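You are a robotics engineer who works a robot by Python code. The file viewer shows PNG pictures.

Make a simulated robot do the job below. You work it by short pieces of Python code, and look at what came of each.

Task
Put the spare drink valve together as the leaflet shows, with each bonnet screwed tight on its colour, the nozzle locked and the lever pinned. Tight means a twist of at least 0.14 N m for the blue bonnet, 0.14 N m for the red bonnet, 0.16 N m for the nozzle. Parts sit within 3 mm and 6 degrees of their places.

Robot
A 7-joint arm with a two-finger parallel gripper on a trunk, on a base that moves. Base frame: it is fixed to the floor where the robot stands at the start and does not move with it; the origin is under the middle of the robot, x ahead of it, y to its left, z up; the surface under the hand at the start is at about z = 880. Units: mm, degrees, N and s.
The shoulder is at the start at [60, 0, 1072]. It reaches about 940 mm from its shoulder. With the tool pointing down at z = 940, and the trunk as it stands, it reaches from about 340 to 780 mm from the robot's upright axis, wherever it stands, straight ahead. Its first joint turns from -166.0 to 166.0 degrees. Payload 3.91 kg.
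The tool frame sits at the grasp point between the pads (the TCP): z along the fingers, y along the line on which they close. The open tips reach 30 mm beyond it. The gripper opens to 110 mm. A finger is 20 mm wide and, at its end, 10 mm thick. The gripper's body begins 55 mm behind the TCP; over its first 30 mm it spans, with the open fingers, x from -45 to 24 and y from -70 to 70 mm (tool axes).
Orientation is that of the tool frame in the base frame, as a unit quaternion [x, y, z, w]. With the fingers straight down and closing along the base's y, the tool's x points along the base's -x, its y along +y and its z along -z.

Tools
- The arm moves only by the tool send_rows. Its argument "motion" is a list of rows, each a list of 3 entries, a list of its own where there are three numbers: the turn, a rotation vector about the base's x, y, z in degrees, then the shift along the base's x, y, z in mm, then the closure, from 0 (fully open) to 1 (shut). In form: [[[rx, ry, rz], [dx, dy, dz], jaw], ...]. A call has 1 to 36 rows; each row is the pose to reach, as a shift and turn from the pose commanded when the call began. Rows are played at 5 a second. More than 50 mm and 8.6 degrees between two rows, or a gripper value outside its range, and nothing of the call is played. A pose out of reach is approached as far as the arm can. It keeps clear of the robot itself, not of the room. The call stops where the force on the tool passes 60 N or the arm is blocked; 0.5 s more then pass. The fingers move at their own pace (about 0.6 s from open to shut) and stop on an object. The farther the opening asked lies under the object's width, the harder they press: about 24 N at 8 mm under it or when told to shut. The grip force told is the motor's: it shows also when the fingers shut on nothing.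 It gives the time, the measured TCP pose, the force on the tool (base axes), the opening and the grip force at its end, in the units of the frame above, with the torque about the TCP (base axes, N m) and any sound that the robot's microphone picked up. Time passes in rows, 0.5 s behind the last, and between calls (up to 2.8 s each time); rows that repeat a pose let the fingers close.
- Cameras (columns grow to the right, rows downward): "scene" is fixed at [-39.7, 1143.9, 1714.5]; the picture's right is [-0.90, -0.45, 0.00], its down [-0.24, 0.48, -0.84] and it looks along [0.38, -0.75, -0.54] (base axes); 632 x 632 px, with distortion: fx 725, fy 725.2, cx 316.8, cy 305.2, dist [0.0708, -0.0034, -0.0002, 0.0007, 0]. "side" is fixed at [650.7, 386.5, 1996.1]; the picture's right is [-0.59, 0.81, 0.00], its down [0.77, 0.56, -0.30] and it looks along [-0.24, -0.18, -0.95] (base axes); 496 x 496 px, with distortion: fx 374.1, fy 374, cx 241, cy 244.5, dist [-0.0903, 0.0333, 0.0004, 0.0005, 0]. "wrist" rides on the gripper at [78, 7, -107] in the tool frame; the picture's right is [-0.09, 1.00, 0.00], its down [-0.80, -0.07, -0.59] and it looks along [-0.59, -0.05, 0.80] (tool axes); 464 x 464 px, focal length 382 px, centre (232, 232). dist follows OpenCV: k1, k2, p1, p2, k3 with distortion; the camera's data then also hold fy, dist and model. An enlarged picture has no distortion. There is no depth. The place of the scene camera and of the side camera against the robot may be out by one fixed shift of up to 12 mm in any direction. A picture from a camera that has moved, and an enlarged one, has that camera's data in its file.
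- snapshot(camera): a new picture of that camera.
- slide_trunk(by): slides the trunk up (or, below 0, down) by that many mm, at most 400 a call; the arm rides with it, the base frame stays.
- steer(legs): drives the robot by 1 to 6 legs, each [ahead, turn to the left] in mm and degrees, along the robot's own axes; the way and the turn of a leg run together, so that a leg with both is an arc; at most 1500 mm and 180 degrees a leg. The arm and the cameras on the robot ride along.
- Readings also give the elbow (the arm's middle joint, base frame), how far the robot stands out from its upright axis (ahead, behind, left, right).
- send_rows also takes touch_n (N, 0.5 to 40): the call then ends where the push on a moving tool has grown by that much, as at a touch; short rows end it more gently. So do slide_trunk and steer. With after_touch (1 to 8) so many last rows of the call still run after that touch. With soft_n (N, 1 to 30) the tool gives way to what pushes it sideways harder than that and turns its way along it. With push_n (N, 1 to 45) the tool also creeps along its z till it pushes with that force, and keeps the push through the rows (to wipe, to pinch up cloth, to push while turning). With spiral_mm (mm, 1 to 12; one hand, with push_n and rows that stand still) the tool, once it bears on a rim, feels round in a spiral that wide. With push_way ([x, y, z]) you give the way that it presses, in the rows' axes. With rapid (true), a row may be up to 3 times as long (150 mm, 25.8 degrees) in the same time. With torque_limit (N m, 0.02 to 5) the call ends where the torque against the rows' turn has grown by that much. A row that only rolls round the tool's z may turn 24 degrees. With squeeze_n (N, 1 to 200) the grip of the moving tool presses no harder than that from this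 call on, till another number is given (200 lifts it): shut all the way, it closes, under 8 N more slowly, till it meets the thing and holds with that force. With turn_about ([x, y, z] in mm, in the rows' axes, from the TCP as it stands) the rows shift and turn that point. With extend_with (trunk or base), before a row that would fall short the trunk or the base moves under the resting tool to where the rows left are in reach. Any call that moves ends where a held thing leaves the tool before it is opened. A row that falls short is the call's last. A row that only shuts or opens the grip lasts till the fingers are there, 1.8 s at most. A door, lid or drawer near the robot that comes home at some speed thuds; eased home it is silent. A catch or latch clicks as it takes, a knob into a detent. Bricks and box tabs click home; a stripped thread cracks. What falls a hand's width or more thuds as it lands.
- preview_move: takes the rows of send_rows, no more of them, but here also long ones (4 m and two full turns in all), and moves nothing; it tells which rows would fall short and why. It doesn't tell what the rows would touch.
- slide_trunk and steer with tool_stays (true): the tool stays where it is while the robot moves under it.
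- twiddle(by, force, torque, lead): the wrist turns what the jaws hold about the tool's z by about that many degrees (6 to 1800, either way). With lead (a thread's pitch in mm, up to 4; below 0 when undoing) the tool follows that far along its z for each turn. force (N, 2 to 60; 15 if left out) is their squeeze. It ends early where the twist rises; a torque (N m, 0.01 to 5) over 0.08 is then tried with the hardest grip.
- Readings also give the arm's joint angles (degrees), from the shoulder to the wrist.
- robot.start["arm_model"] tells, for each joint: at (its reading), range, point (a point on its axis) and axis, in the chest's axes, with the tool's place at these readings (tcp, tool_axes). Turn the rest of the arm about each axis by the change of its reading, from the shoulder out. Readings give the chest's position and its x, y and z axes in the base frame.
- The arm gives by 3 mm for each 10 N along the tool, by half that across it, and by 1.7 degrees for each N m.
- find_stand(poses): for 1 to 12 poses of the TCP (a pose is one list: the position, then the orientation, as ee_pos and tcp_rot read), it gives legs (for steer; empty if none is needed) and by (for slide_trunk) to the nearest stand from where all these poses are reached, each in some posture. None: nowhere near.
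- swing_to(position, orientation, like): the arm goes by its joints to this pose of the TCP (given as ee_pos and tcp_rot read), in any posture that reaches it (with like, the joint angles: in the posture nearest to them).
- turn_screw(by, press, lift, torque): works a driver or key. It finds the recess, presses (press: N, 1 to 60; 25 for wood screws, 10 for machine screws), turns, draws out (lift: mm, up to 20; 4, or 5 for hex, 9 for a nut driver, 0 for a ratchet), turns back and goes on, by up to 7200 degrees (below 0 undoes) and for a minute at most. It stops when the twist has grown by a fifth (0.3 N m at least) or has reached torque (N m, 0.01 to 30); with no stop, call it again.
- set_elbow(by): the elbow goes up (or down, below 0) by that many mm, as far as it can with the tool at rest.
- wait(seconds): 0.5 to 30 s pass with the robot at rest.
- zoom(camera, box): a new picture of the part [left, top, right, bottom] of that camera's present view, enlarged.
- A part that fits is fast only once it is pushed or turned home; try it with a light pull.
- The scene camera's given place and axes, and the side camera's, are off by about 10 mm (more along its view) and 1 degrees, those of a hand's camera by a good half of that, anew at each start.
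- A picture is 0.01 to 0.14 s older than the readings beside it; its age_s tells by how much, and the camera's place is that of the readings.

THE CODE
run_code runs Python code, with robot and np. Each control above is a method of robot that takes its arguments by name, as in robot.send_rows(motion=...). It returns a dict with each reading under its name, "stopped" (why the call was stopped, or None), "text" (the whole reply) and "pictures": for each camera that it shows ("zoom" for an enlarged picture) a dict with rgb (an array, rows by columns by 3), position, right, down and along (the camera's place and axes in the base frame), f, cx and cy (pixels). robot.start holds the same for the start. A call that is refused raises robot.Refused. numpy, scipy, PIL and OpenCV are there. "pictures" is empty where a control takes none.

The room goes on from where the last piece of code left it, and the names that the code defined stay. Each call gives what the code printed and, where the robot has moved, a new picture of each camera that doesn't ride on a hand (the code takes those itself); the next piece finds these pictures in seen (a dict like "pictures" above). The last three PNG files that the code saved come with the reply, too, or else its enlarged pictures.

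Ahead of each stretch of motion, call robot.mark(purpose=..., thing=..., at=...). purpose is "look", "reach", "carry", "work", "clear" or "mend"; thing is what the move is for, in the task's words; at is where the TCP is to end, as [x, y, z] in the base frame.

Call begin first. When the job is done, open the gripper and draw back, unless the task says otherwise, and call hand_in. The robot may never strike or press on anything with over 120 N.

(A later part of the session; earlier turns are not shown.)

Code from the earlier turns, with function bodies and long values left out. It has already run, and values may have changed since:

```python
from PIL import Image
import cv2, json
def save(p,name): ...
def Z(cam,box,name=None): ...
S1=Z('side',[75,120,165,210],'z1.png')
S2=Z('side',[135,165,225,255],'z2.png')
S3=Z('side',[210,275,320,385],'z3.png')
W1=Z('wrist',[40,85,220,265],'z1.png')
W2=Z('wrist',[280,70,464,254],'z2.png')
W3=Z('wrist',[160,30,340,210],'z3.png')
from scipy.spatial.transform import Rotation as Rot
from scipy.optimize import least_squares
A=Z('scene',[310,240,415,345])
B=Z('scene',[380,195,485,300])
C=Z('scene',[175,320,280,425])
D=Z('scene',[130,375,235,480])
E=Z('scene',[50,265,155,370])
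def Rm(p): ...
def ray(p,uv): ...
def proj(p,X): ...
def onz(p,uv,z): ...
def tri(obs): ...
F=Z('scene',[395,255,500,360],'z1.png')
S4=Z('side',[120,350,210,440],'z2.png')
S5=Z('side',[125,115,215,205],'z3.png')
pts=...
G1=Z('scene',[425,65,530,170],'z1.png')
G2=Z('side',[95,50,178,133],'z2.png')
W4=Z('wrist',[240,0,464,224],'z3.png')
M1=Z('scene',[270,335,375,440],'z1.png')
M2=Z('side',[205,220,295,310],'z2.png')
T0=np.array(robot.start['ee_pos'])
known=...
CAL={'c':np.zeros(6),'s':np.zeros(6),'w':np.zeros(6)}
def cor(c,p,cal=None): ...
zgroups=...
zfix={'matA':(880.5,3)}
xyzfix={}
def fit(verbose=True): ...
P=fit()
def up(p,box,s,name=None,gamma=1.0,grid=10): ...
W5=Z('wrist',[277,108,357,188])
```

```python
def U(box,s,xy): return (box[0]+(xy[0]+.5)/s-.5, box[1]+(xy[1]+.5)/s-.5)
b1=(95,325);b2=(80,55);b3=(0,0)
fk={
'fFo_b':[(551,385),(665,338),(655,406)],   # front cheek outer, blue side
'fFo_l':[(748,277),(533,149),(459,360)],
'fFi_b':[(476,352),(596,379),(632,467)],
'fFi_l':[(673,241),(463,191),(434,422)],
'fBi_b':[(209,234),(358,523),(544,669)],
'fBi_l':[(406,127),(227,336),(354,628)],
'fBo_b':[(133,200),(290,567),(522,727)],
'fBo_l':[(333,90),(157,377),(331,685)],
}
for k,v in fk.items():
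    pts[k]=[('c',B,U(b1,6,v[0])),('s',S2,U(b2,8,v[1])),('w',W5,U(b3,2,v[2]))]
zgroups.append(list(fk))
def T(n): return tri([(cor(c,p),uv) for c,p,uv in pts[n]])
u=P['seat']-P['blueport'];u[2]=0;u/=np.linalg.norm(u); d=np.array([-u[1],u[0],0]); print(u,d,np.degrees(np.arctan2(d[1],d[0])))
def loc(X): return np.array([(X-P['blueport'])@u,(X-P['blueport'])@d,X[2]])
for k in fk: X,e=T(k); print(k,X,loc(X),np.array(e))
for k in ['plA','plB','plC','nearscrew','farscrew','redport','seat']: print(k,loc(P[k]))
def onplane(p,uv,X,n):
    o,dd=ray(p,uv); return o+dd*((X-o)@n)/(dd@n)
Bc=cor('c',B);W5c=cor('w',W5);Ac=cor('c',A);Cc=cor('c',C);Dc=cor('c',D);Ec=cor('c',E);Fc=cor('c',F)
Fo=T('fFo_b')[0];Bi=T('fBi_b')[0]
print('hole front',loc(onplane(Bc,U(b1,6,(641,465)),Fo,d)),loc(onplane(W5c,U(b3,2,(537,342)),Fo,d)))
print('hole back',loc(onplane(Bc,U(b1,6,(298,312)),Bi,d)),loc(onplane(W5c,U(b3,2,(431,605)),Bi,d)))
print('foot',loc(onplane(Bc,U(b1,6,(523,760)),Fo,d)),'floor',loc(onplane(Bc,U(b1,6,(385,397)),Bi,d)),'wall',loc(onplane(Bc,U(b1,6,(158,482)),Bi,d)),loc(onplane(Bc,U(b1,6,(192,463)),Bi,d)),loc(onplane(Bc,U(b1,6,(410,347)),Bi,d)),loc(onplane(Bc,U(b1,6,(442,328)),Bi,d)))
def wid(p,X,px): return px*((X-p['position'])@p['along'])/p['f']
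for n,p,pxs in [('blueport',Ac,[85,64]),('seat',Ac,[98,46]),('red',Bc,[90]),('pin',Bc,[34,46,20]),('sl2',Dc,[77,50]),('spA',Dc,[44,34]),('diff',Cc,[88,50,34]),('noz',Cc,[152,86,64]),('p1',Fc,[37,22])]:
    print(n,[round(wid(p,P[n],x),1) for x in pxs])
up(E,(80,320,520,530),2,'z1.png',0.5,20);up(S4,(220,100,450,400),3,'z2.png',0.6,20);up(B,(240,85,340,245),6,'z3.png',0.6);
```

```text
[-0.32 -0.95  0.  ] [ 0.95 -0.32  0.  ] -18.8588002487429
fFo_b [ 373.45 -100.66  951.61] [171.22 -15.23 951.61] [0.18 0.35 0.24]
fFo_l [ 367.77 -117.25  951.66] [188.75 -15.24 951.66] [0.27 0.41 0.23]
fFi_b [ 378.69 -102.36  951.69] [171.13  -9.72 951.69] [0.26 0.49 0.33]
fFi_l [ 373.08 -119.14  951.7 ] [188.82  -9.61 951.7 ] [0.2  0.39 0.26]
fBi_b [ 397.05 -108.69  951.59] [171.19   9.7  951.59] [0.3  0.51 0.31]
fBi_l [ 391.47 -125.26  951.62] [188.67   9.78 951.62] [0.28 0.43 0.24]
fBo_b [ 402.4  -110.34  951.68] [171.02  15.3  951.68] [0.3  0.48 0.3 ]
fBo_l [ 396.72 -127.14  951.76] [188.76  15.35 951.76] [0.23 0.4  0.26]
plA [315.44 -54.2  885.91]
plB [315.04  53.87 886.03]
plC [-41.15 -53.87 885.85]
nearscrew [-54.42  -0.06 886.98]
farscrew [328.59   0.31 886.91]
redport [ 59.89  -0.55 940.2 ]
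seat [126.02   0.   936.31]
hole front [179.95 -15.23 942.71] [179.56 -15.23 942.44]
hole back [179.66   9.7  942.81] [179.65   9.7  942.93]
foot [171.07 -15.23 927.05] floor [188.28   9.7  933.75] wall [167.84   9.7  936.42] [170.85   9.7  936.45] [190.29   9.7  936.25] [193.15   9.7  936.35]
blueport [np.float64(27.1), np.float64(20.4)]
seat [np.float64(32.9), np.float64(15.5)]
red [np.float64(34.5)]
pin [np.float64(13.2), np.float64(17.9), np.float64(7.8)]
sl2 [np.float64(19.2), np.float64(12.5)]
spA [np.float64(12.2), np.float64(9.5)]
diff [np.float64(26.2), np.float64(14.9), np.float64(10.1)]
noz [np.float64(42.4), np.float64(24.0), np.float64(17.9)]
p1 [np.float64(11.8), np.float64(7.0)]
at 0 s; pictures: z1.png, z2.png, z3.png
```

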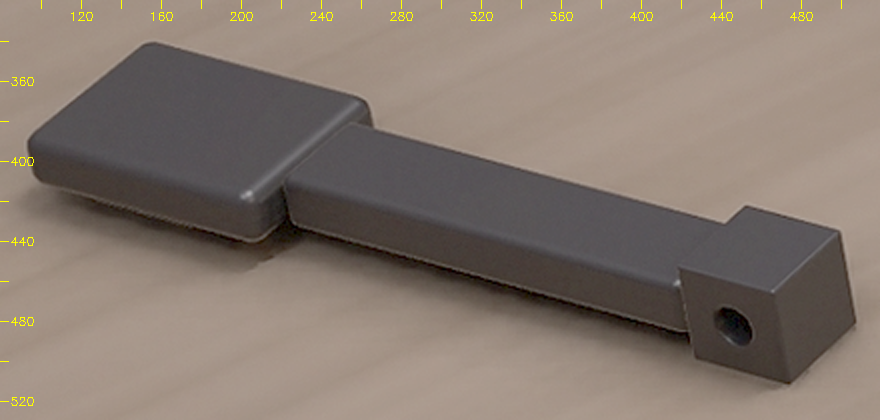

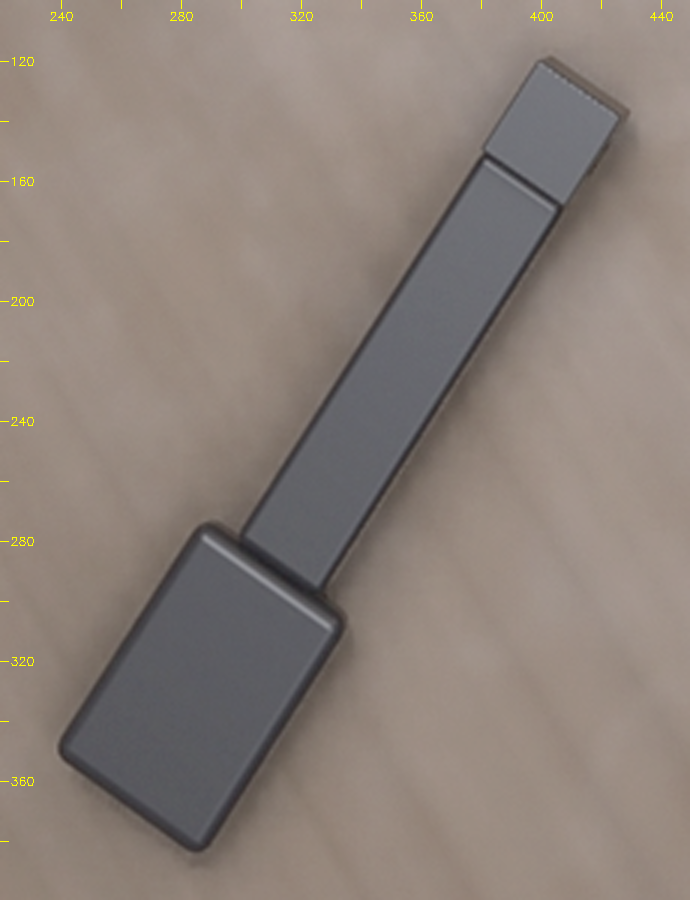

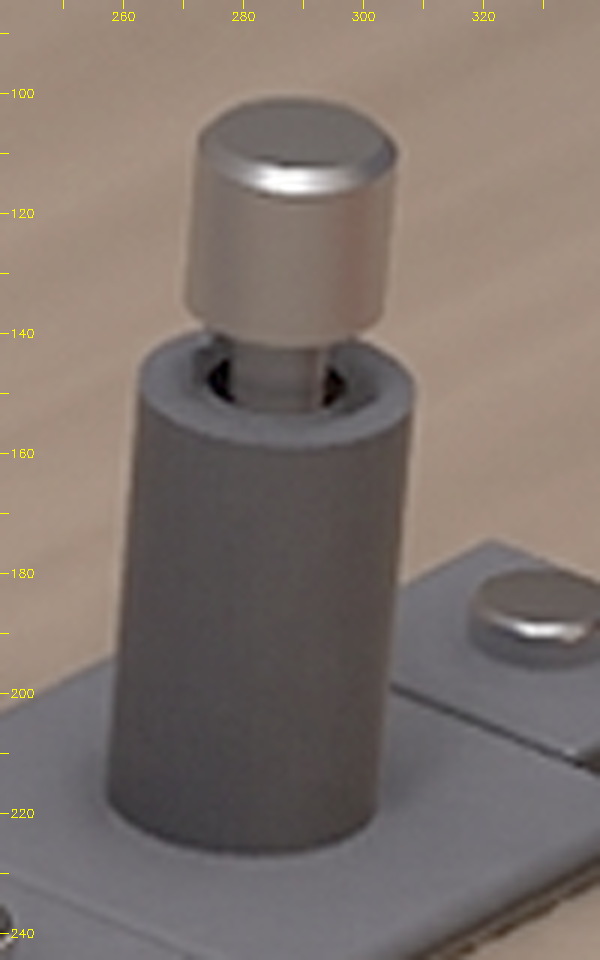

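```python
S4c=cor('s',S4)
for nm,a,b in [('hub end +',(776,291),(622,117)),('hub end -',(840,231),(541,63)),('hub in +',(679,266),(564,203)),('hub in -',(747,206),(483,149)),('pad in +',(251,194),(337,628)),('pad in -',(362,99),(205,530)),('pad end +',(30,142),(198,845)),('pad end -',(152,44),(66,748))]:
    X,e=tri([(Ec,U((80,320),2,a)),(S4c,U((220,100),3,b))]);print(nm,X,np.array(e))
L1=cor('c',Z('scene',[180,115,400,335],'z1.png'));L2=cor('s',Z('side',[35,165,210,340],'z2.png'))
print('post',[loc(tri([(Bc,a),(cor('w',W3),b)])[0]) for a,b in [((376,322),(163,212)),((413,303),(105,201)),((316,298),(149,277))]])
def Q(yaw): return (Rot.from_euler('z',yaw,degrees=True)*Rot.from_quat([0,1,0,0]))
for n in ['sl1','p1','sl2','spA','spB','p2','red','blue','blueport']:
    for yaw in [0,-19,45,-45,90,-90]:
        r=robot.find_stand(poses=[list(P[n][:2])+[P[n][2]+18]+list(Q(yaw).as_quat())]); print(n,yaw,r['text'].replace('\n',' ')[:150])
```

```text
hub end + [761.67 323.88 896.82] [0.07 0.07]
hub end - [763.03 306.79 896.63] [0.13 0.13]
hub in + [779.24 324.67 896.48] [0.48 0.48]
hub in - [780.43 307.45 896.31] [0.25 0.25]
pad in + [856.8  334.96 892.09] [0.11 0.11]
pad in - [858.31 306.92 892.19] [0.35 0.35]
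pad end + [898.45 337.75 890.9 ] [0.78 0.78]
pad end - [899.37 309.5  891.88] [0.33 0.33]
post [array([280.6 , -13.4 , 933.77]), array([302.76, -12.51, 932.79]), array([280.12,  12.97, 933.52])]
sl1 0 legs: [] by: -100.0
sl1 -19 legs: [] by: -100.0
sl1 45 legs: [] by: -100.0
sl1 -45 legs: [] by: -100.0
sl1 90 legs: [] by: -100.0
sl1 -90 legs: [] by: -100.0
p1 0 legs: [[-75.0, 0.0]] by: 0.0
p1 -19 legs: [[-75.0, 0.0]] by: 0.0
p1 45 legs: [[-75.0, 0.0]] by: 0.0
p1 -45 legs: [[-75.0, 0.0]] by: 0.0
p1 90 legs: [[-75.0, 0.0]] by: 0.0
p1 -90 legs: [[-75.0, 0.0]] by: 0.0
sl2 0 legs: [[0.0, -90.0], [-75.0, 0.0], [0.0, 90.0]] by: 0.0
sl2 -19 legs: [[0.0, -90.0], [-75.0, 0.0], [0.0, 90.0]] by: 0.0
sl2 45 legs: [[0.0, -90.0], [-75.0, 0.0], [0.0, 90.0]] by: 0.0
sl2 -45 legs: [[0.0, -90.0], [-75.0, 0.0], [0.0, 90.0]] by: 0.0
sl2 90 legs: [[0.0, -90.0], [-75.0, 0.0], [0.0, 90.0]] by: 0.0
sl2 -90 legs: [[0.0, -90.0], [-75.0, 0.0], [0.0, 90.0]] by: 0.0
spA 0 legs: [[0.0, 63.4], [167.7, 0.0], [0.0, -63.4]] by: -100.0
spA -19 legs: [[0.0, 63.4], [167.7, 0.0], [0.0, -63.4]] by: -100.0
spA 45 legs: [[0.0, 63.4], [167.7, 0.0], [0.0, -63.4]] by: -100.0
spA -45 legs: [[0.0, 63.4], [167.7, 0.0], [0.0, -63.4]] by: -100.0
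spA 90 legs: [[0.0, 63.4], [167.7, 0.0], [0.0, -63.4]] by: -100.0
spA -90 legs: [[0.0, 63.4], [167.7, 0.0], [0.0, -63.4]] by: -100.0
spB 0 legs: [[0.0, 63.4], [167.7, 0.0], [0.0, -63.4]] by: -100.0
spB -19 legs: [[0.0, 63.4], [167.7, 0.0], [0.0, -63.4]] by: -100.0
spB 45 legs: [[0.0, 63.4], [167.7, 0.0], [0.0, -63.4]] by: -100.0
spB -45 legs: [[0.0, 63.4], [167.7, 0.0], [0.0, -63.4]] by: -100.0
spB 90 legs: [[0.0, 63.4], [167.7, 0.0], [0.0, -63.4]] by: -100.0
spB -90 legs: [[0.0, 63.4], [167.7, 0.0], [0.0, -63.4]] by: -100.0
p2 0 legs: [[0.0, 26.6], [335.4, 0.0], [0.0, -26.6]] by: -200.0
p2 -19 legs: [[0.0, 26.6], [335.4, 0.0], [0.0, -26.6]] by: -200.0
p2 45 legs: [[0.0, 26.6], [335.4, 0.0], [0.0, -26.6]] by: -200.0
p2 -45 legs: [[0.0, 26.6], [335.4, 0.0], [0.0, -26.6]] by: -200.0
p2 90 legs: [[0.0, 26.6], [335.4, 0.0], [0.0, -26.6]] by: -200.0
p2 -90 legs: [[0.0, 26.6], [335.4, 0.0], [0.0, -26.6]] by: -200.0
red 0 legs: [] by: 0.0
red -19 legs: [] by: 0.0
red 45 legs: [] by: 0.0
red -45 legs: [] by: 0.0
red 90 legs: [] by: 0.0
red -90 legs: [] by: 0.0
blue 0 legs: [] by: 0.0
blue -19 legs: [] by: 0.0
blue 45 legs: [] by: 0.0
blue -45 legs: [] by: 0.0
blue 90 legs: [] by: 0.0
blue -90 legs: [] by: 0.0
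blueport 0 legs: [] by: 0.0
blueport -19 legs: [] by: 0.0
blueport 45 legs: [] by: 0.0
blueport -45 legs: [] by: 0.0
blueport 90 legs: [] by: 0.0
blueport -90 legs: [] by: 0.0
at 0 s; pictures: scene, side, z1.png, z2.png
```

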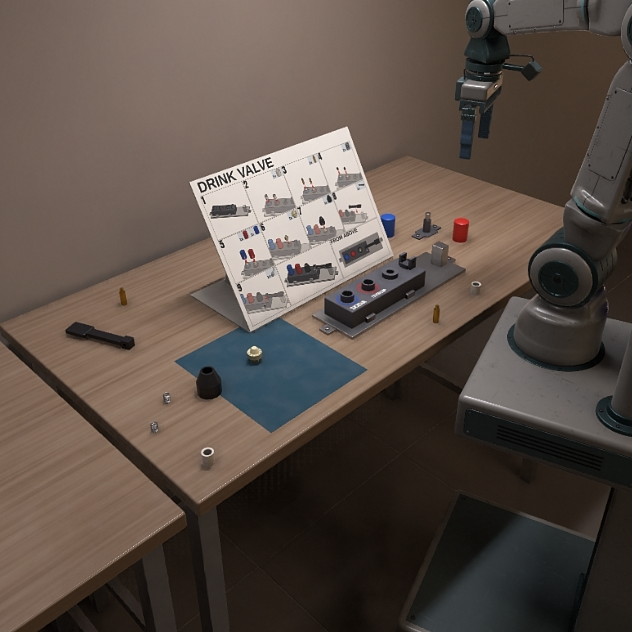

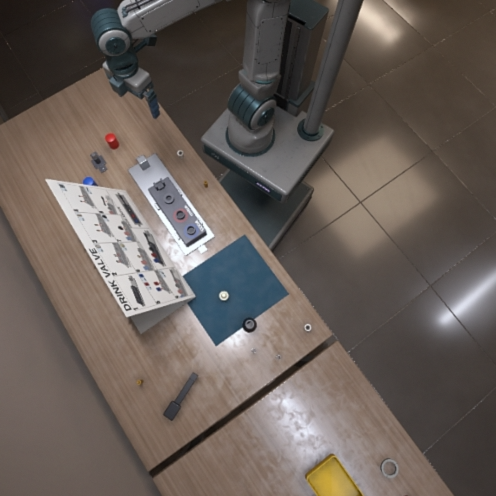

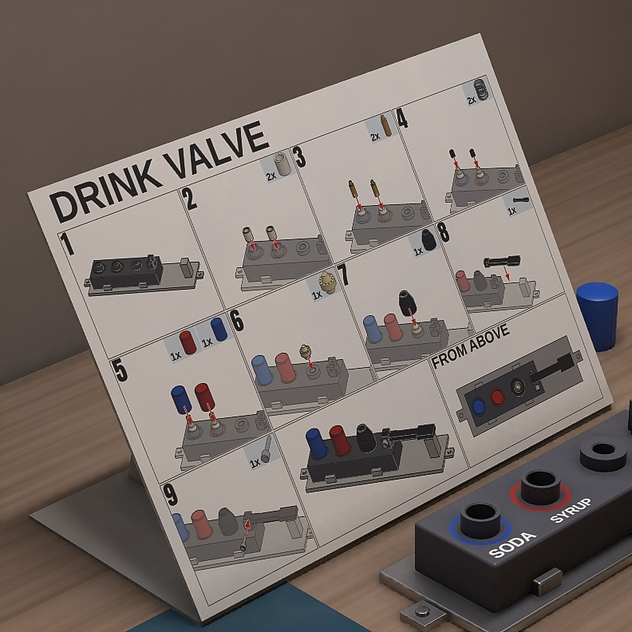

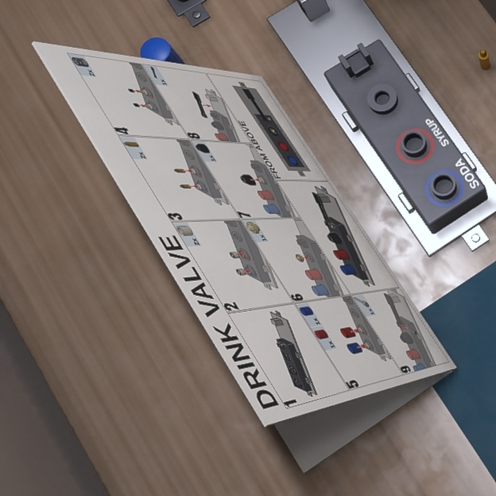

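```python
for nm,a,b in [('TL',(27,192),(266,426)),('TR',(480,33),(33,42)),('BL',(202,622),(456,368)),('BR',(612,404),(266,76)),('back',(28,515),(304,472))]:
    X,e=tri([(L1,a),(L2,b)]);print(nm,X,loc(X),np.array(e))
def und(p,uv):
    K=np.array([[p['f'],0,p['cx']],[0,p.get('fy',p['f']),p['cy']],[0,0,1]])
    x=cv2.undistortPoints(np.array([[uv]],float),K,np.array(p['dist']))[0,0]; return (p['cx']+p['f']*x[0],p['cy']+p['f']*x[1])
sc=cor('c',robot.start['pictures']['scene']);sd=cor('s',robot.start['pictures']['side'])
for uv in [(197,503),(0,325),(408,157),(560,207)]: X=onz(sc,und(sc,uv),879);print('table',X,loc(X))
for a,b in [((458,397),(288,195)),((512,296),(201,139))]: print('chest',tri([(sc,und(sc,a)),(sd,und(sd,b))]))
Z('scene',[380,230,632,482],'z1.png');Z('side',[170,0,420,250],'z2.png');Z('scene',[100,100,632,632],'z3.png')
def rel(pos,R,p0,R0): return [list(np.degrees((R*R0.inv()).as_rotvec())),list(np.array(pos,float)-p0)]
for n in ['sl1','p1','sl2','spA','spB','p2']:
    for yaw in [-19,45]:
        r=robot.preview_move(motion=[rel(P[n]+[0,0,18],Q(yaw),T0,Q(0))+[0]]); print(n,yaw,r['text'].replace('\n',' ')[:400])
print(r.keys())
```

```text
TL [ 731.1   131.26 1143.76] [-163.86  248.25 1143.76] [0.13 0.13]
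TR [ 595.28 -265.78 1142.87] [ 255.77  248.07 1142.87] [0.22 0.22]
BL [588.64 179.7  882.68] [-163.65   97.79  882.68] [0. 0.]
BR [ 450.6  -210.09  886.24] [249.83  93.15 886.24] [1.19 1.19]
back [769.88 118.71 881.7 ] [-164.52  289.01  881.7 ] [1.06 1.06]
table [441.55 571.05 879.  ] [-486.45 -167.9   879.  ]
table [1037.09  368.07  879.  ] [-486.87  461.28  879.  ]
table [ 634.65 -787.41  879.  ] [736.67 453.94 879.  ]
table [ 172.78 -635.75  879.  ] [742.45 -32.17 879.  ]
chest (array([168.65, 222.84, 912.72]), [0.49249483524237053, 0.4924948352424639])
chest (array([ 168.01, -123.71,  908.15]), [0.20360522106557333, 0.2036052210654619])
sl1 -19 would fall short: row 1 (row 1: joint 4 at its end (1 is at the shoulder); short by 66.0 mm and 4.0 degrees; the last pose is in reach with the trunk moved by -100.0 mm; with extend_with the robot looks for a place from which the rows are in reach)
sl1 45 would fall short: row 1 (row 1: joint 4 at its end (1 is at the shoulder); short by 67.0 mm and 11.0 degrees; the last pose is in reach with the trunk moved by -100.0 mm; with extend_with the robot looks for a place from which the rows are in reach)
p1 -19 would fall short: row 1 (row 1: joint 4 at its end (1 is at the shoulder); short by 96.0 mm and 5.0 degrees; the last pose is in reach with the trunk moved by -100.0 mm; with extend_with the robot looks for a place from which the rows are in reach)
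p1 45 would fall short: row 1 (row 1: joint 4 at its end (1 is at the shoulder); short by 96.0 mm and 13.0 degrees; the last pose is in reach with the trunk moved by -100.0 mm; with extend_with the robot looks for a place from which the rows are in reach)
sl2 -19 every row is in reach
sl2 45 every row is in reach
spA -19 every row is in reach
spA 45 every row is in reach
spB -19 every row is in reach
spB 45 every row is in reach
p2 -19 would fall short: row 1 (row 1: the arm is stretched; short by 129.0 mm and 3.0 degrees; no clear posture reaches the last pose from here; it does with the base 200.0 mm ahead and 0.0 to the left; with extend_with the robot looks for a place from which the rows are in reach)
p2 45 would fall short: row 1 (row 1: the arm is stretched; short by 129.0 mm and 8.0 degrees; no clear posture reaches the last pose from here; it does with the base 200.0 mm ahead and 0.0 to the left; with extend_with the robot looks for a place from which the rows are in reach)
dict_keys(['stopped', 'text', 'would fall short', 'pictures'])
at 0 s; pictures: scene, side, z1.png, z2.png, z3.png
```

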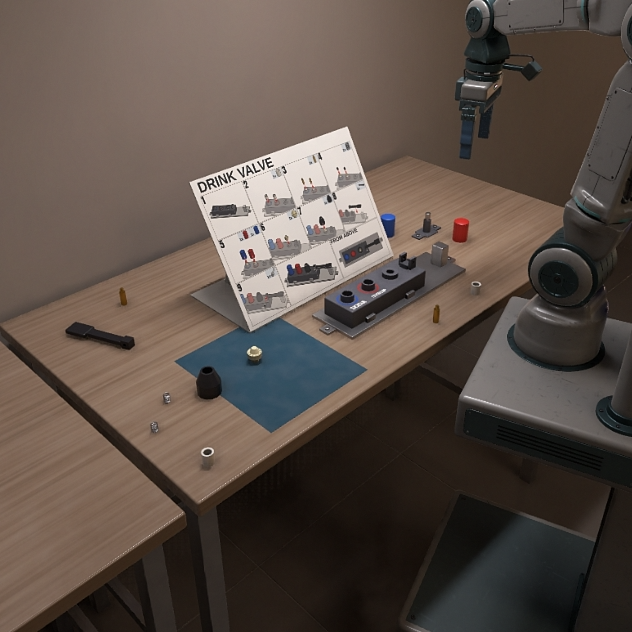

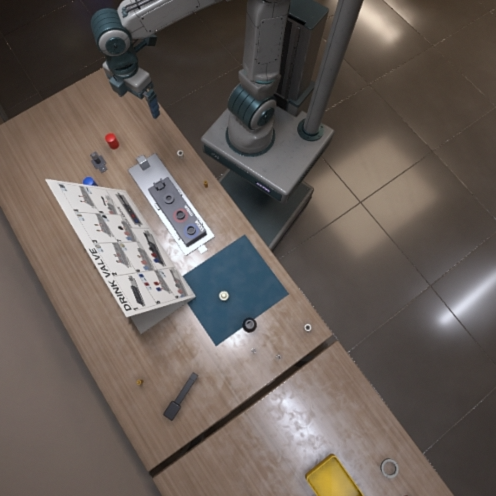

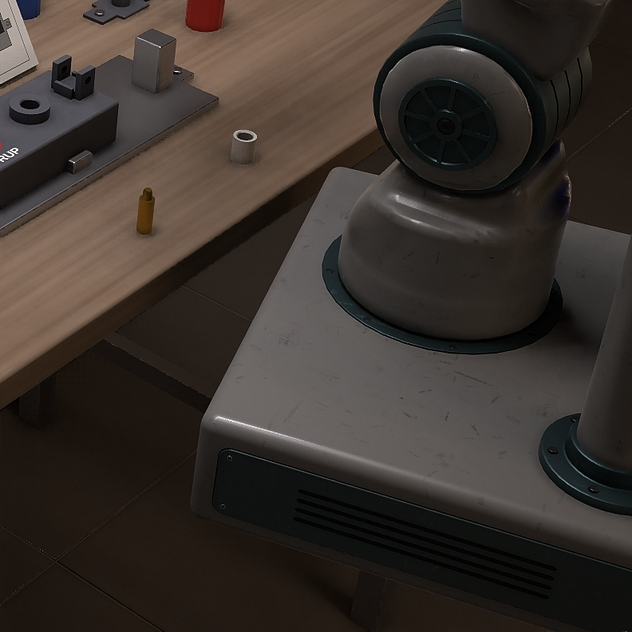

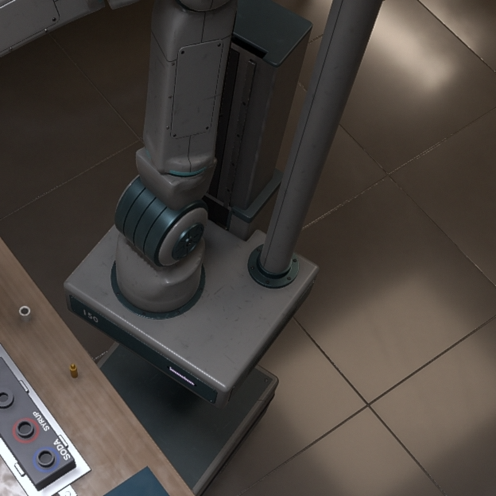

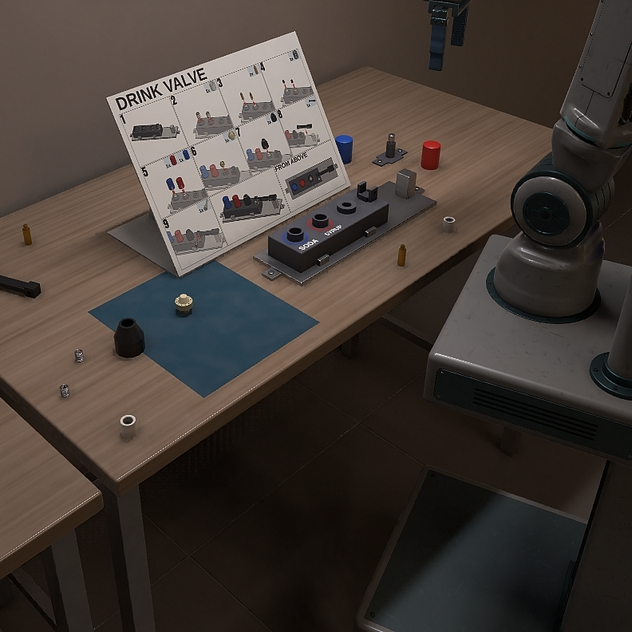

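```python
K1=Z('scene',[130,470,292,632]);up(K1,(0,0,632,632),1,'z1.png',0.5,50)
K2=Z('scene',[380,400,612,632]);up(K2,(0,0,632,632),1,'z2.png',0.5,50)
am=robot.start['arm_model']
def fk_model(q):
    Tm=np.eye(4);out=[]
    for i in range(7):
        a=np.array(am['axis'][i]);p=np.array(am['point'][i]);R=Rot.from_rotvec(a/np.linalg.norm(a)*np.radians(q[i]-am['at'][i])).as_matrix()
        out.append(Tm[:3,:3]@p+Tm[:3,3])
        Ti=np.eye(4);Ti[:3,:3]=R;Ti[:3,3]=p-R@p;Tm=Tm@Ti
    return np.array(out),Tm[:3,:3]@np.array(am['tcp'])+Tm[:3,3],Tm[:3,:3]@np.array(am['tool_axes']).T
for j4 in (2,10,20,30,135,140,147):
    o,t,R=fk_model([0,0,0,j4,0,0,0]);print(j4,np.linalg.norm(o[5]-o[1]))
K3=cor('s',Z('side',[165,95,265,195],'z3.png'))
```

```text
2 731.1031593046586
10 733.7132694892596
20 731.9576092261185
30 724.6405864628258
135 350.28813705301474
140 321.9419507564545
147 281.288030450238
at 0 s; pictures: z1.png, z2.png, z3.png
```

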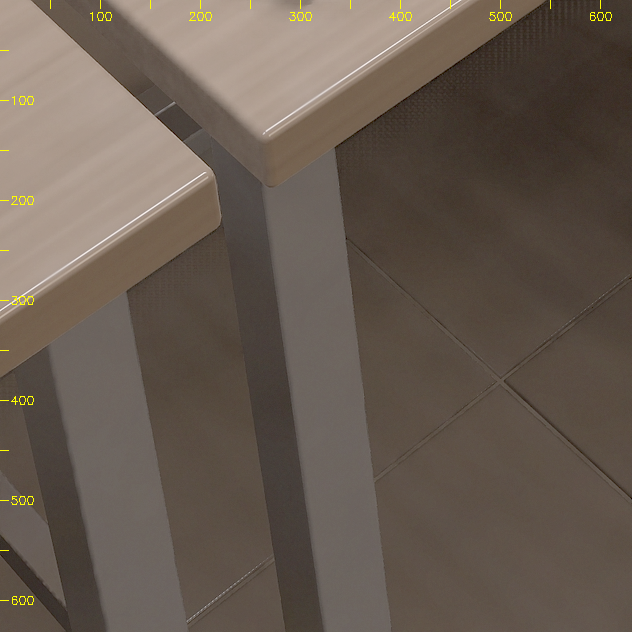

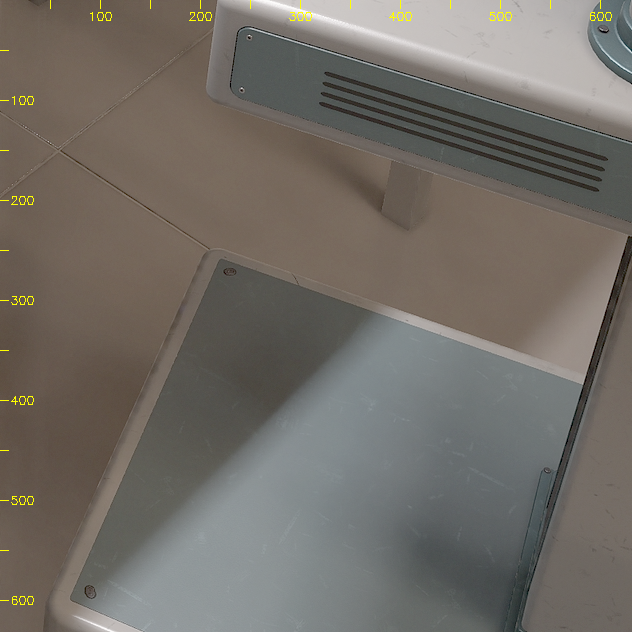

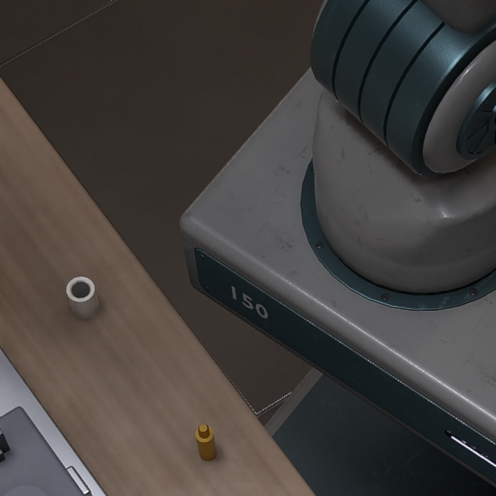

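```python
K1c=cor('c',K1);K2c=cor('c',K2)
for uv in [(381,218),(409,230),(426,220)]: X=onz(K2c,uv,0);print('foot',X,loc(X))
for uv in [(262,180),(334,150),(325,630),(391,630),(286,630)]:
    print(uv,[loc(onplane(K1c,uv,P['blueport']+d*dd,d)) for dd in (-150,-135,-120)])
for z in (150,200,250,300): print(z,onz(K2c,(208,246),z),onz(K2c,(45,610),z))
for uv in [(0,68),(275,440)]: print('edge',loc(onz(K3,uv,879)))
print('chest corner',onz(K3,(179,222),905), 'chest bottom', onplane(K2c,(210,100),np.array([168,222,0]),np.array([0,1,0])))
```

```text
foot [ 129.76 -562.65    0.  ] [687.18 -96.5    0.  ]
foot [  97.44 -558.63    0.  ] [ 693.82 -128.39    0.  ]
foot [  83.82 -582.05    0.  ] [ 720.39 -133.7     0.  ]
(262, 180) [array([-477.88, -150.  ,  833.17]), array([-469.03, -135.  ,  813.59]), array([-460.17, -120.  ,  794.01])]
(334, 150) [array([-444.51, -150.  ,  823.08]), array([-434.89, -135.  ,  803.27]), array([-425.26, -120.  ,  783.46])]
(325, 630) [array([-478.04, -150.  ,  545.13]), array([-469.19, -135.  ,  518.92]), array([-460.34, -120.  ,  492.71])]
(391, 630) [array([-444.65, -150.  ,  508.69]), array([-435.03, -135.  ,  481.65]), array([-425.41, -120.  ,  454.6 ])]
(286, 630) [array([-496.82, -150.  ,  565.62]), array([-488.4 , -135.  ,  539.88]), array([-479.98, -120.  ,  514.15])]
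150 [ 261.94 -296.63  150.  ] [260.77 153.51 150.  ]
200 [ 252.21 -250.07  200.  ] [251.07 185.4  200.  ]
250 [ 242.47 -203.5   250.  ] [241.37 217.3  250.  ]
300 [ 232.73 -156.94  300.  ] [231.67 249.19 300.  ]
edge [ 455.22 -172.28  879.  ]
edge [ 100.37 -169.59  879.  ]
chest corner [ 168.06 -125.97  905.  ] chest bottom [164.66 222.   829.38]
at 0 s; pictures: none, as the robot has not moved
```

```python
robot.mark(purpose="reach",thing="first sleeve",at=[451,403,1198])
r=robot.steer(legs=[[0,61],[275,0]]);print(r['text'])
def snap(name=None):
    p=robot.snapshot(camera='wrist')['pictures']['wrist']
    if name: save(p,name)
    return p
w=snap('w0.png');print({k:v for k,v in w.items() if k!='rgb'})
```

```text
time: 4.8
ee_pos: [467.0, 389.0, 1199.1]
tcp_rot: [-0.494, 0.87, 0.0, 0.001]
ft_force: [0.9, 0.0, 0.7]
wrist_torque: [-0.03, -0.01, 0.06]
gripper_width: 109.9
grasp_force: 0.1
joint angles: [11.0, -13.1, -24.1, 115.7, -5.5, 76.4, -33.2]
elbow: [149.3, 241.8, 1451.7]
trunk travel left (down, up): [-517.0, 93.0]
robot x, y, heading: [143.8, 238.4, 59.0]
stands out: [350.0, 252.0, 258.0, 269.0]
chest position: [143.8, 238.3, 1071.4]
chest axes: [[0.5151, 0.8571, -0.0004], [-0.8571, 0.5151, 0.0], [0.0002, 0.0004, 1.0]]
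{'position': array([ 420.7,  325.5, 1305.6]), 'right': array([-0.81,  0.59, -0.  ]), 'down': array([0.47, 0.65, 0.59]), 'along': array([ 0.35,  0.48, -0.8 ]), 'f': 382.3, 'cx': 232.0, 'cy': 232.0, 'age_s': 0.043}
at 5 s; pictures: scene, side, w0.png
```

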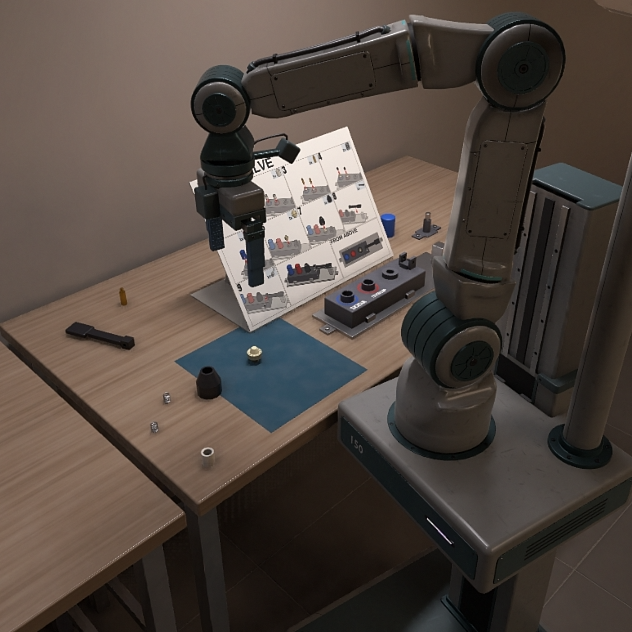

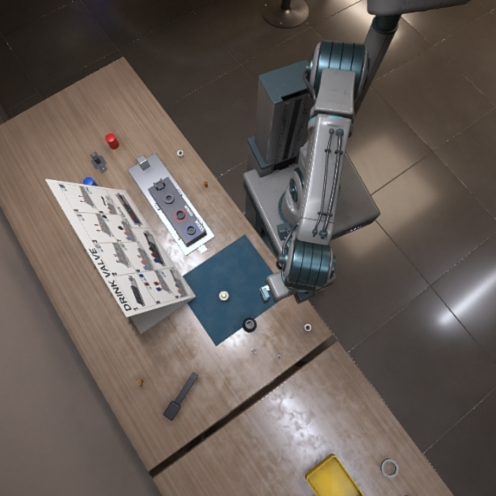

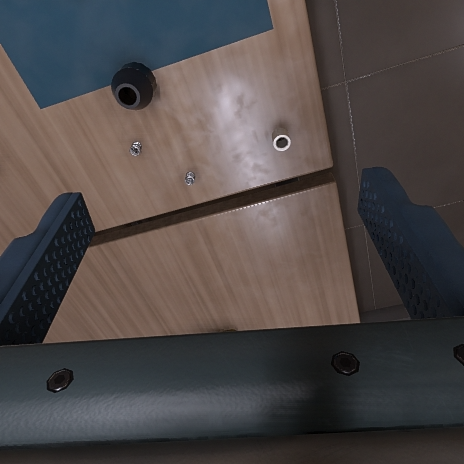

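```python
from scipy import ndimage as ndi
from scipy.optimize import minimize
CAMN={'c':'scene','s':'side','w':'wrist'}
def projd(p,X):
    c=(np.asarray(X,float)-p['position'])@Rm(p); x=c[:2]/c[2]
    if 'dist' in p:
        k=p['dist'];r2=x@x;x=x*(1+k[0]*r2+k[1]*r2*r2)
    return np.array([p['cx'],p['cy']])+p['f']*x
def ZA(c,X,size=None):
    full=robot.snapshot(camera=CAMN[c])['pictures'][CAMN[c]];N=full['rgb'].shape[0]
    size=size or int(np.ceil(N/6)); uv=projd(cor(c,full),X)
    l=int(np.clip(round(uv[0]-size/2),0,N-size));t=int(np.clip(round(uv[1]-size/2),0,N-size))
    return Z(CAMN[c],[l,t,l+size,t+size])
def circ(X,r,n=90,ax=(0,0,1)):
    ax=np.array(ax,float);e1=np.cross([0,1,0] if abs(ax[2])>.9 else [0,0,1],ax);e1/=np.linalg.norm(e1);e2=np.cross(ax,e1)
    a=np.linspace(0,2*np.pi,n,endpoint=False);return np.array(X)+r*(np.outer(np.cos(a),e1)+np.outer(np.sin(a),e2))
def cfit(c,p,X,radii,search=4,ax=(0,0,1),mask=None):
    pc=cor(c,p);g=np.sqrt(p['rgb'].astype(float)+4);sc_=pc['f']/((X-pc['position'])@pc['along'])
    ax=np.array(ax,float);E=circ([0,0,0],1,4,ax)[:2]
    def mk(sig): return [np.stack([ndi.gaussian_filter(g[...,k],sig,order=o) for k in range(3)],-1) for o in ((0,1),(1,0))]
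    def score(v,G):
        s=0
        for i,r_ in enumerate(radii):
            r_=r_+(v[2+i] if len(v)>2 else 0)
            q=proj(pc,circ(X+v[:2]@E,r_,90,ax))-.5;t=np.roll(q,-1,0)-np.roll(q,1,0);t/=np.linalg.norm(t,axis=1)[:,None]
            m=q.astype(np.float32)[None]
            gx,gy=[cv2.remap(H,m[...,0],m[...,1],cv2.INTER_LINEAR)[0] for H in G]
            e=np.linalg.norm(gx*t[:,1:]-gy*t[:,:1],axis=1)
            if mask is not None: e=e*mask(q)
            s+=np.sqrt(e).mean()
        return s
    G=mk(max(1.2,.25*sc_));gr=np.arange(-search,search+.01,.33)
    v=max(([a,b] for a in gr for b in gr),key=lambda v:score(np.array(v),G))
    G=mk(1.3);v0=np.array(v+[0]*len(radii),float)
    o=minimize(lambda v:-score(v,G),v0,method='Nelder-Mead',options=dict(initial_simplex=np.vstack([v0,v0+.2*np.eye(len(v0))]),xatol=.005,fatol=1e-5))
    Xf=X+o.x[:2]@E; return Xf,np.array(radii)+o.x[2:],tuple(proj(pc,Xf))
def draw(c,p,curves,gamma=.7,size=464):
    im=((p['rgb']/255.)**gamma*255).astype(np.uint8);s=size/im.shape[0];im=np.ascontiguousarray(cv2.resize(im,(size,size),interpolation=cv2.INTER_CUBIC));pc=cor(c,p)
    for cu in curves:
        for q in np.atleast_2d(proj(pc,cu)):
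            x,y=int(q[0]*s),int(q[1]*s)
            if 0<=x<size-1 and 0<=y<size-1: im[y:y+2,x:x+2]=(0,255,0)
    return im
def tile(ims,name,cols=3):
    while len(ims)%cols and len(ims)>cols: ims=ims+[np.zeros_like(ims[0])]
    Image.fromarray(np.vstack([np.hstack(ims[i:i+cols]) for i in range(0,len(ims),cols)])).save(name)
RAD={'sl1':[9.6,7.1],'sl2':[9.6,7.1],'noz':[12,9],'blueport':[13.5,10.2],'redport':[13.5,10.2],'seat':[16.4,7.7],'spA':[6.1,4.7],'spB':[6.1,4.7],'diff':[5],'red':[17.2],'blue':[17.2]}
def meas(c,names,size=None,add=True,name='z1.png',search=4):
    ims=[]
    for n in names:
        p=ZA(c,P[n],size);X,rr,uv=cfit(c,p,P[n],RAD[n],search);print(c,n,X,'diff',X-P[n],rr)
        if add: pts[n].append((c,p,uv))
        ims.append(draw(c,p,[circ(X,q,30) for q in rr],size=400))
    tile(ims,name,2 if len(ims)==4 else 3)
meas('w',['sl2','noz','spA','spB'],add=False)
T1=np.array(r['ee_pos']);R1=Rot.from_quat(r['tcp_rot'])
def tips(T,R,w): return np.array([T+R.apply([x,s*(w/2+t),30]) for x in (-10,10) for s in (-1,1) for t in (0,10)])
G3=ZA('c',T1);Image.fromarray(draw('c',G3,[tips(T1,R1,109.9)],size=632)).save('z2.png')
```

```text
w sl2 [468.85 499.87 901.25] diff [-2.27  1.99  0.  ] [9.53 7.06]
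w noz [561.09 360.46 925.21] diff [-1.84  2.62  0.  ] [11.97  8.86]
w spA [610.23 411.99 893.03] diff [-3.12  2.51  0.  ] [6.01 4.74]
w spB [585.05 479.14 893.12] diff [-2.76  2.67  0.  ] [5.99 4.78]
at 5 s; pictures: z1.png, z2.png
```

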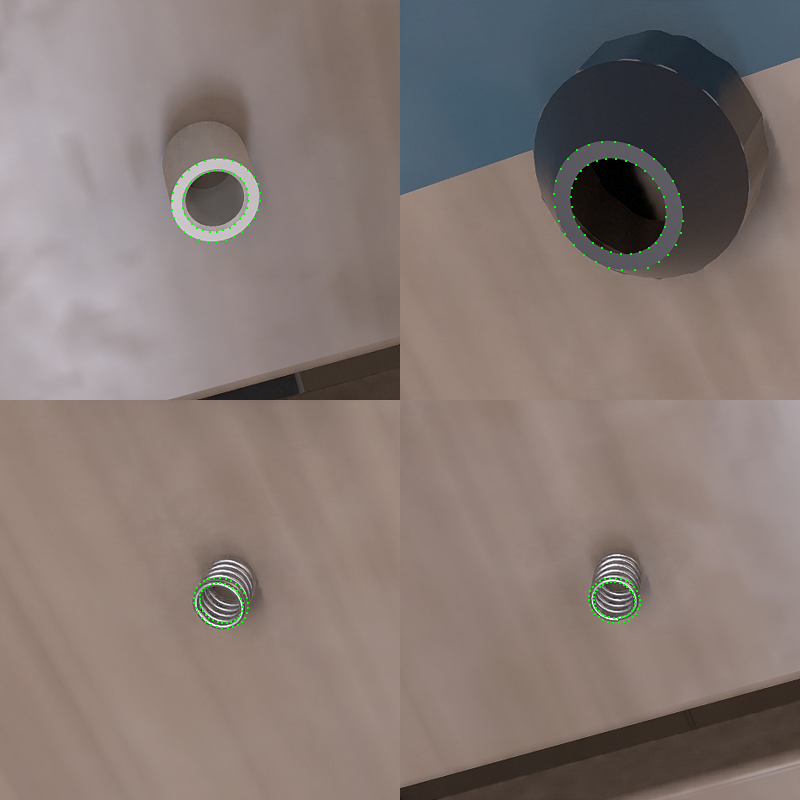

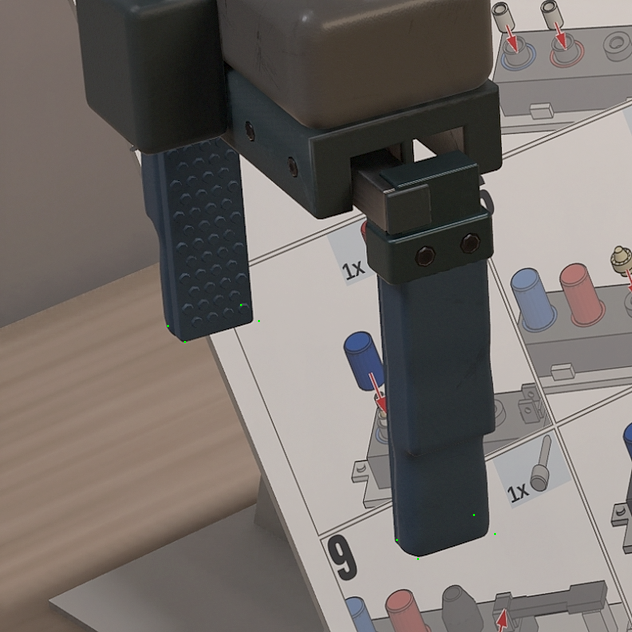

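```python
meas('w',['sl2','noz','spA','spB'],name='/tmp/x.png')
known+= [('c',G3,(180,340),T1+R1.apply([-10,-55,30])),('c',G3,(253,321),T1+R1.apply([10,-55,30])),('c',G3,(450,546),T1+R1.apply([0,65,30]))]
import io,contextlib
def qfit(show=()):
    global P,u,d
    b=io.StringIO()
    with contextlib.redirect_stdout(b): P=fit()
    L=b.getvalue().splitlines()
    for l in L:
        if l.split(' ')[0] in show: print(l)
    print(L[-1]); u=P['seat']-P['blueport'];u[2]=0;u/=np.linalg.norm(u); d=np.array([-u[1],u[0],0])
qfit(['sl2','noz','spA','spB','blueport','redport','known','matA'])
ST={'p':T1.copy(),'R':R1,'j':0.0}
def J(w): return float(np.clip(1-w/110,0,1))
def plan(wps,v=45,w=7.5,blend=40,acc=14,start=None,vend=0):
    """wps: list of (pos,R,jaw); smooth, eased rows as absolute poses"""
    s0=start or (ST['p'],ST['R'],ST['j']); W=[s0]
    for p_,R_,j_ in wps: W.append((np.array(p_,float),R_ if R_ is not None else W[-1][1],j_ if j_ is not None else W[-1][2]))
    X=[];qp=W[0][1].as_quat()
    for a,b in zip(W[:-1],W[1:]):
        rv=(b[1]*a[1].inv()).as_rotvec();n=max(2,int(max(np.linalg.norm(b[0]-a[0]),np.degrees(np.linalg.norm(rv)))))
        for t in np.linspace(0,1,n,endpoint=False):
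            q=(Rot.from_rotvec(rv*t)*a[1]).as_quat();q=q*np.sign(q@qp);qp=q
            X.append(np.r_[a[0]+(b[0]-a[0])*t,q,a[2]+(b[2]-a[2])*t])
    q=W[-1][1].as_quat();X.append(np.r_[W[-1][0],q*np.sign(q@qp),W[-1][2]]);X=np.array(X)
    k=min(int(blend),len(X)-1)
    if k>1 and len(W)>2:
        ker=np.bartlett(2*k+1);ker/=ker.sum();Xp=np.pad(X,((k,k),(0,0)),mode='reflect',reflect_type='odd')
        X=np.stack([np.convolve(Xp[:,i],ker,'valid') for i in range(8)],1)
    RR=Rot.from_quat(X[:,3:7])
    ds=np.maximum(np.linalg.norm(np.diff(X[:,:3],axis=0),axis=1),np.degrees((RR[1:]*RR[:-1].inv()).magnitude())*v/w)+1e-6
    S=np.r_[0,np.cumsum(ds)];n=1
    while True:
        i=np.arange(n);st=np.minimum(np.minimum(acc*(i+.7),vend+acc*(n-1-i+.5)),v)
        if st.sum()>=S[-1]: break
        n+=1
    ss=np.cumsum(st)*S[-1]/st.sum();Y=np.stack([np.interp(ss,S,X[:,i]) for i in range(8)],1)
    return [(y[:3],Rot.from_quat(y[3:7]),float(np.clip(y[7],0,1))) for y in Y]
def rows(ps): return [[[float(x) for x in np.degrees((R_*ST['R'].inv()).as_rotvec())],[float(x) for x in p_-ST['p']],j_] for p_,R_,j_ in ps]
def prev(ps): 
    if len(ps)>36: ps=ps[::-1][::2][::-1]
    return robot.preview_move(motion=rows(ps))['text']
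def brief(r):
    R_=Rot.from_quat(r['tcp_rot'])
    print('t',r['time'],'pos',r['ee_pos'],'cmd',ST['p'],'roterr',np.degrees((R_*ST['R'].inv()).as_rotvec()),'F',r['ft_force'],'M',r['wrist_torque'],'w',r['gripper_width'],'g',r['grasp_force'],'q',r['joint angles'],'stopped',r['stopped'])
    std=('time','ee_pos','tcp_rot','ft_force','wrist_torque','gripper_width','grasp_force','joint angles','elbow','trunk travel','robot x','stands out','chest ')
    for l in r['text'].splitlines():
        if not l.startswith(std): print('   ',l)
def run(ps,**kw):
    global r
    for i in range(0,len(ps),36):
        c=ps[i:i+36];r=robot.send_rows(motion=rows(c),**kw)
        ST.update(p=c[-1][0].copy(),R=c[-1][1],j=c[-1][2])
        if r['stopped'] or any(k in kw for k in('push_n','soft_n')): ST['p']=np.array(r['ee_pos'])
        brief(r)
        if r['stopped']: break
    return r
def ap(n,z): return np.array([P[n][0],P[n][1],z])
ps=plan([(ap('sl2',1030),Q(55),J(40)),(ap('sl2',960),None,J(36))]);print(len(ps),prev(ps))
for n,y,z in [('blueport',-19,975),('redport',-19,975),('sl1',-60,924),('p1',-60,932),('p2',-19,932),('p2',-19,980),('blue',-70,935),('red',-70,935)]:
    print(n,prev([(ap(n,z),Q(y),0)]))
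```

```text
w sl2 [468.85 499.87 901.25] diff [-2.27  1.99  0.  ] [9.53 7.06]
w noz [561.09 360.46 925.21] diff [-1.84  2.62  0.  ] [11.97  8.86]
w spA [610.24 411.98 893.03] diff [-3.12  2.5   0.  ] [6.02 4.74]
w spB [585.04 479.13 893.12] diff [-2.76  2.66  0.  ] [5.98 4.77]
blueport [441.76  57.36 940.45] [-0.4  1.  -0.7 -0.9]
redport [422.19   0.36 940.14] [ 0.3  0.4 -1.6 -1.   1.3  0.6]
noz [560.6  359.78 926.  ] [-1.1 -0.7  0.1  1.5  0.5 -0.9]
spA [610.07 411.45 893.5 ] [ 1.1  0.3  0.8 -0.3 -0.6  0.8]
spB [584.53 478.37 893.68] [ 0.3  0.5  0.2 -0.  -0.4  0.1]
sl2 [468.3  498.96 901.6 ] [-0.1  0.1 -0.4  0.4  0.1 -0.1]
matA [665.06 316.8  879.72] [-0.6  0.7 -0.9 -1.8]
known c [-2.97  0.71]
known c [-0.49 -0.48]
known c [0.16 1.17]
known s [ 0.34 -1.38]
known w [ 3.4  -3.72]
known w [5.26 1.89]
known w [-2.34  0.39]
known w [-6.1   0.93]
known c [ 0.85 -0.13]
known c [ 1.28 -2.31]
known c [-0.18 -0.65]
{'c': array([ 6.21, 17.36, 24.15, -0.75, -0.45,  0.  ]), 's': array([-1.31,  0.55,  9.41, -0.63,  0.4 , -0.27]), 'w': array([ 3.46, -4.74,  1.8 ,  0.16,  0.58,  0.2 ])} 21.263009139736944
10 every row is in reach
blueport every row is in reach
redport every row is in reach
sl1 every row is in reach
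p1 every row is in reach
p2 every row is in reach
p2 every row is in reach
blue every row is in reach
red every row is in reach
at 5 s; pictures: scene, side, x.png
```

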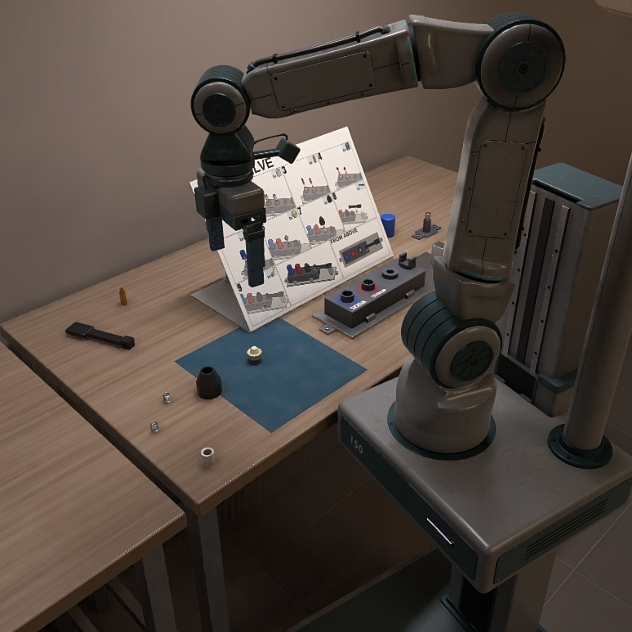

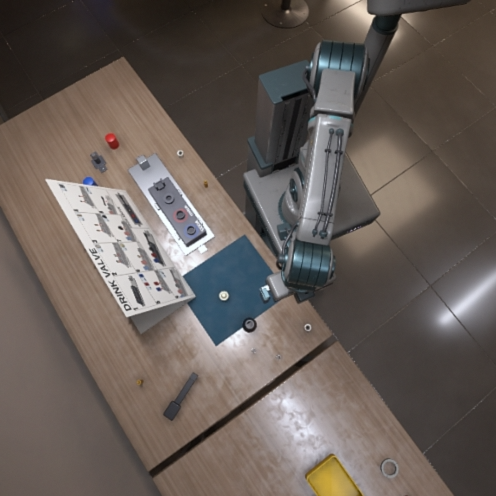

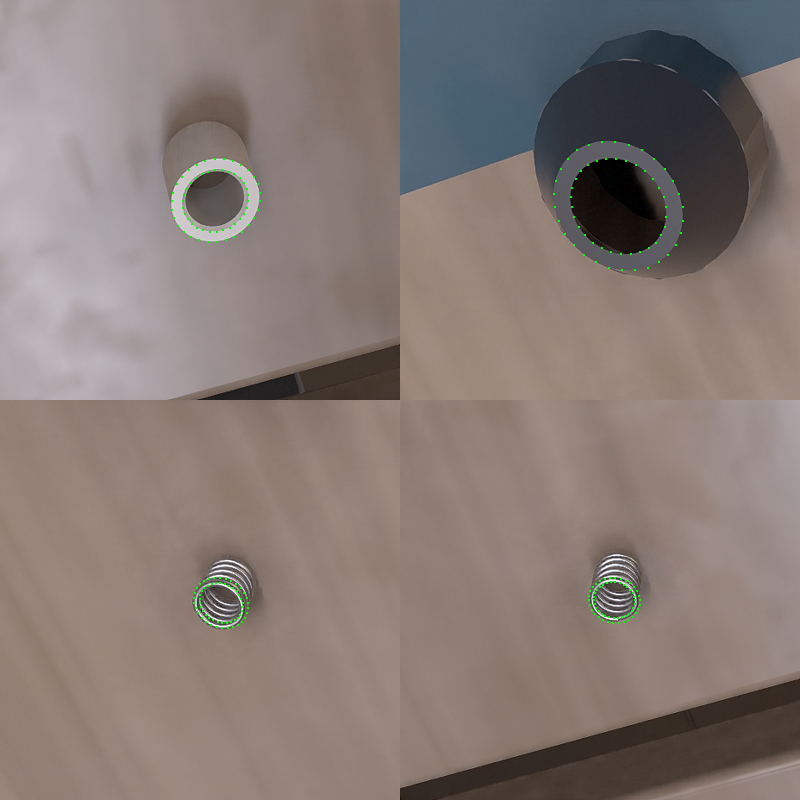

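```python
ST['R']=Q(59.1)
robot.mark(purpose="reach",thing="first sleeve",at=list(ap('sl2',924.5)))
run(plan([(ap('sl2',1030),Q(55),J(40)),(ap('sl2',950),None,J(36))]))
meas('w',['sl2'],size=110,add=False)
def pose(): return np.array(r['ee_pos']),Rot.from_quat(r['tcp_rot'])
Tn,Rn=pose();G4=ZA('c',Tn-[0,0,30]);Image.fromarray(draw('c',G4,[tips(Tn,Rn,r['gripper_width'])],size=632)).save('z2.png')
w=snap();Image.fromarray(draw('w',w,[tips(Tn,Rn,r['gripper_width'])],size=928)).save('z3.png')
```

```text
t 7.2 pos [468.8, 496.9, 950.0] cmd [468.3  498.96 950.  ] roterr [ 0.05 -0.1  -0.08] F [0.7, 0.0, 0.4] M [0.01, -0.02, -0.01] w 35.8 g 0.1 q [8.6, 16.1, -16.7, 131.5, 8.4, 33.4, -27.5] stopped None
    joints allow a turn about the tool's z of: [250.0, -220.0]
w sl2 [470.39 498.73 901.6 ] diff [ 2.09 -0.23  0.  ] [9.45 7.1 ]
at 7 s; pictures: scene, side, z1.png, z2.png, z3.png
```

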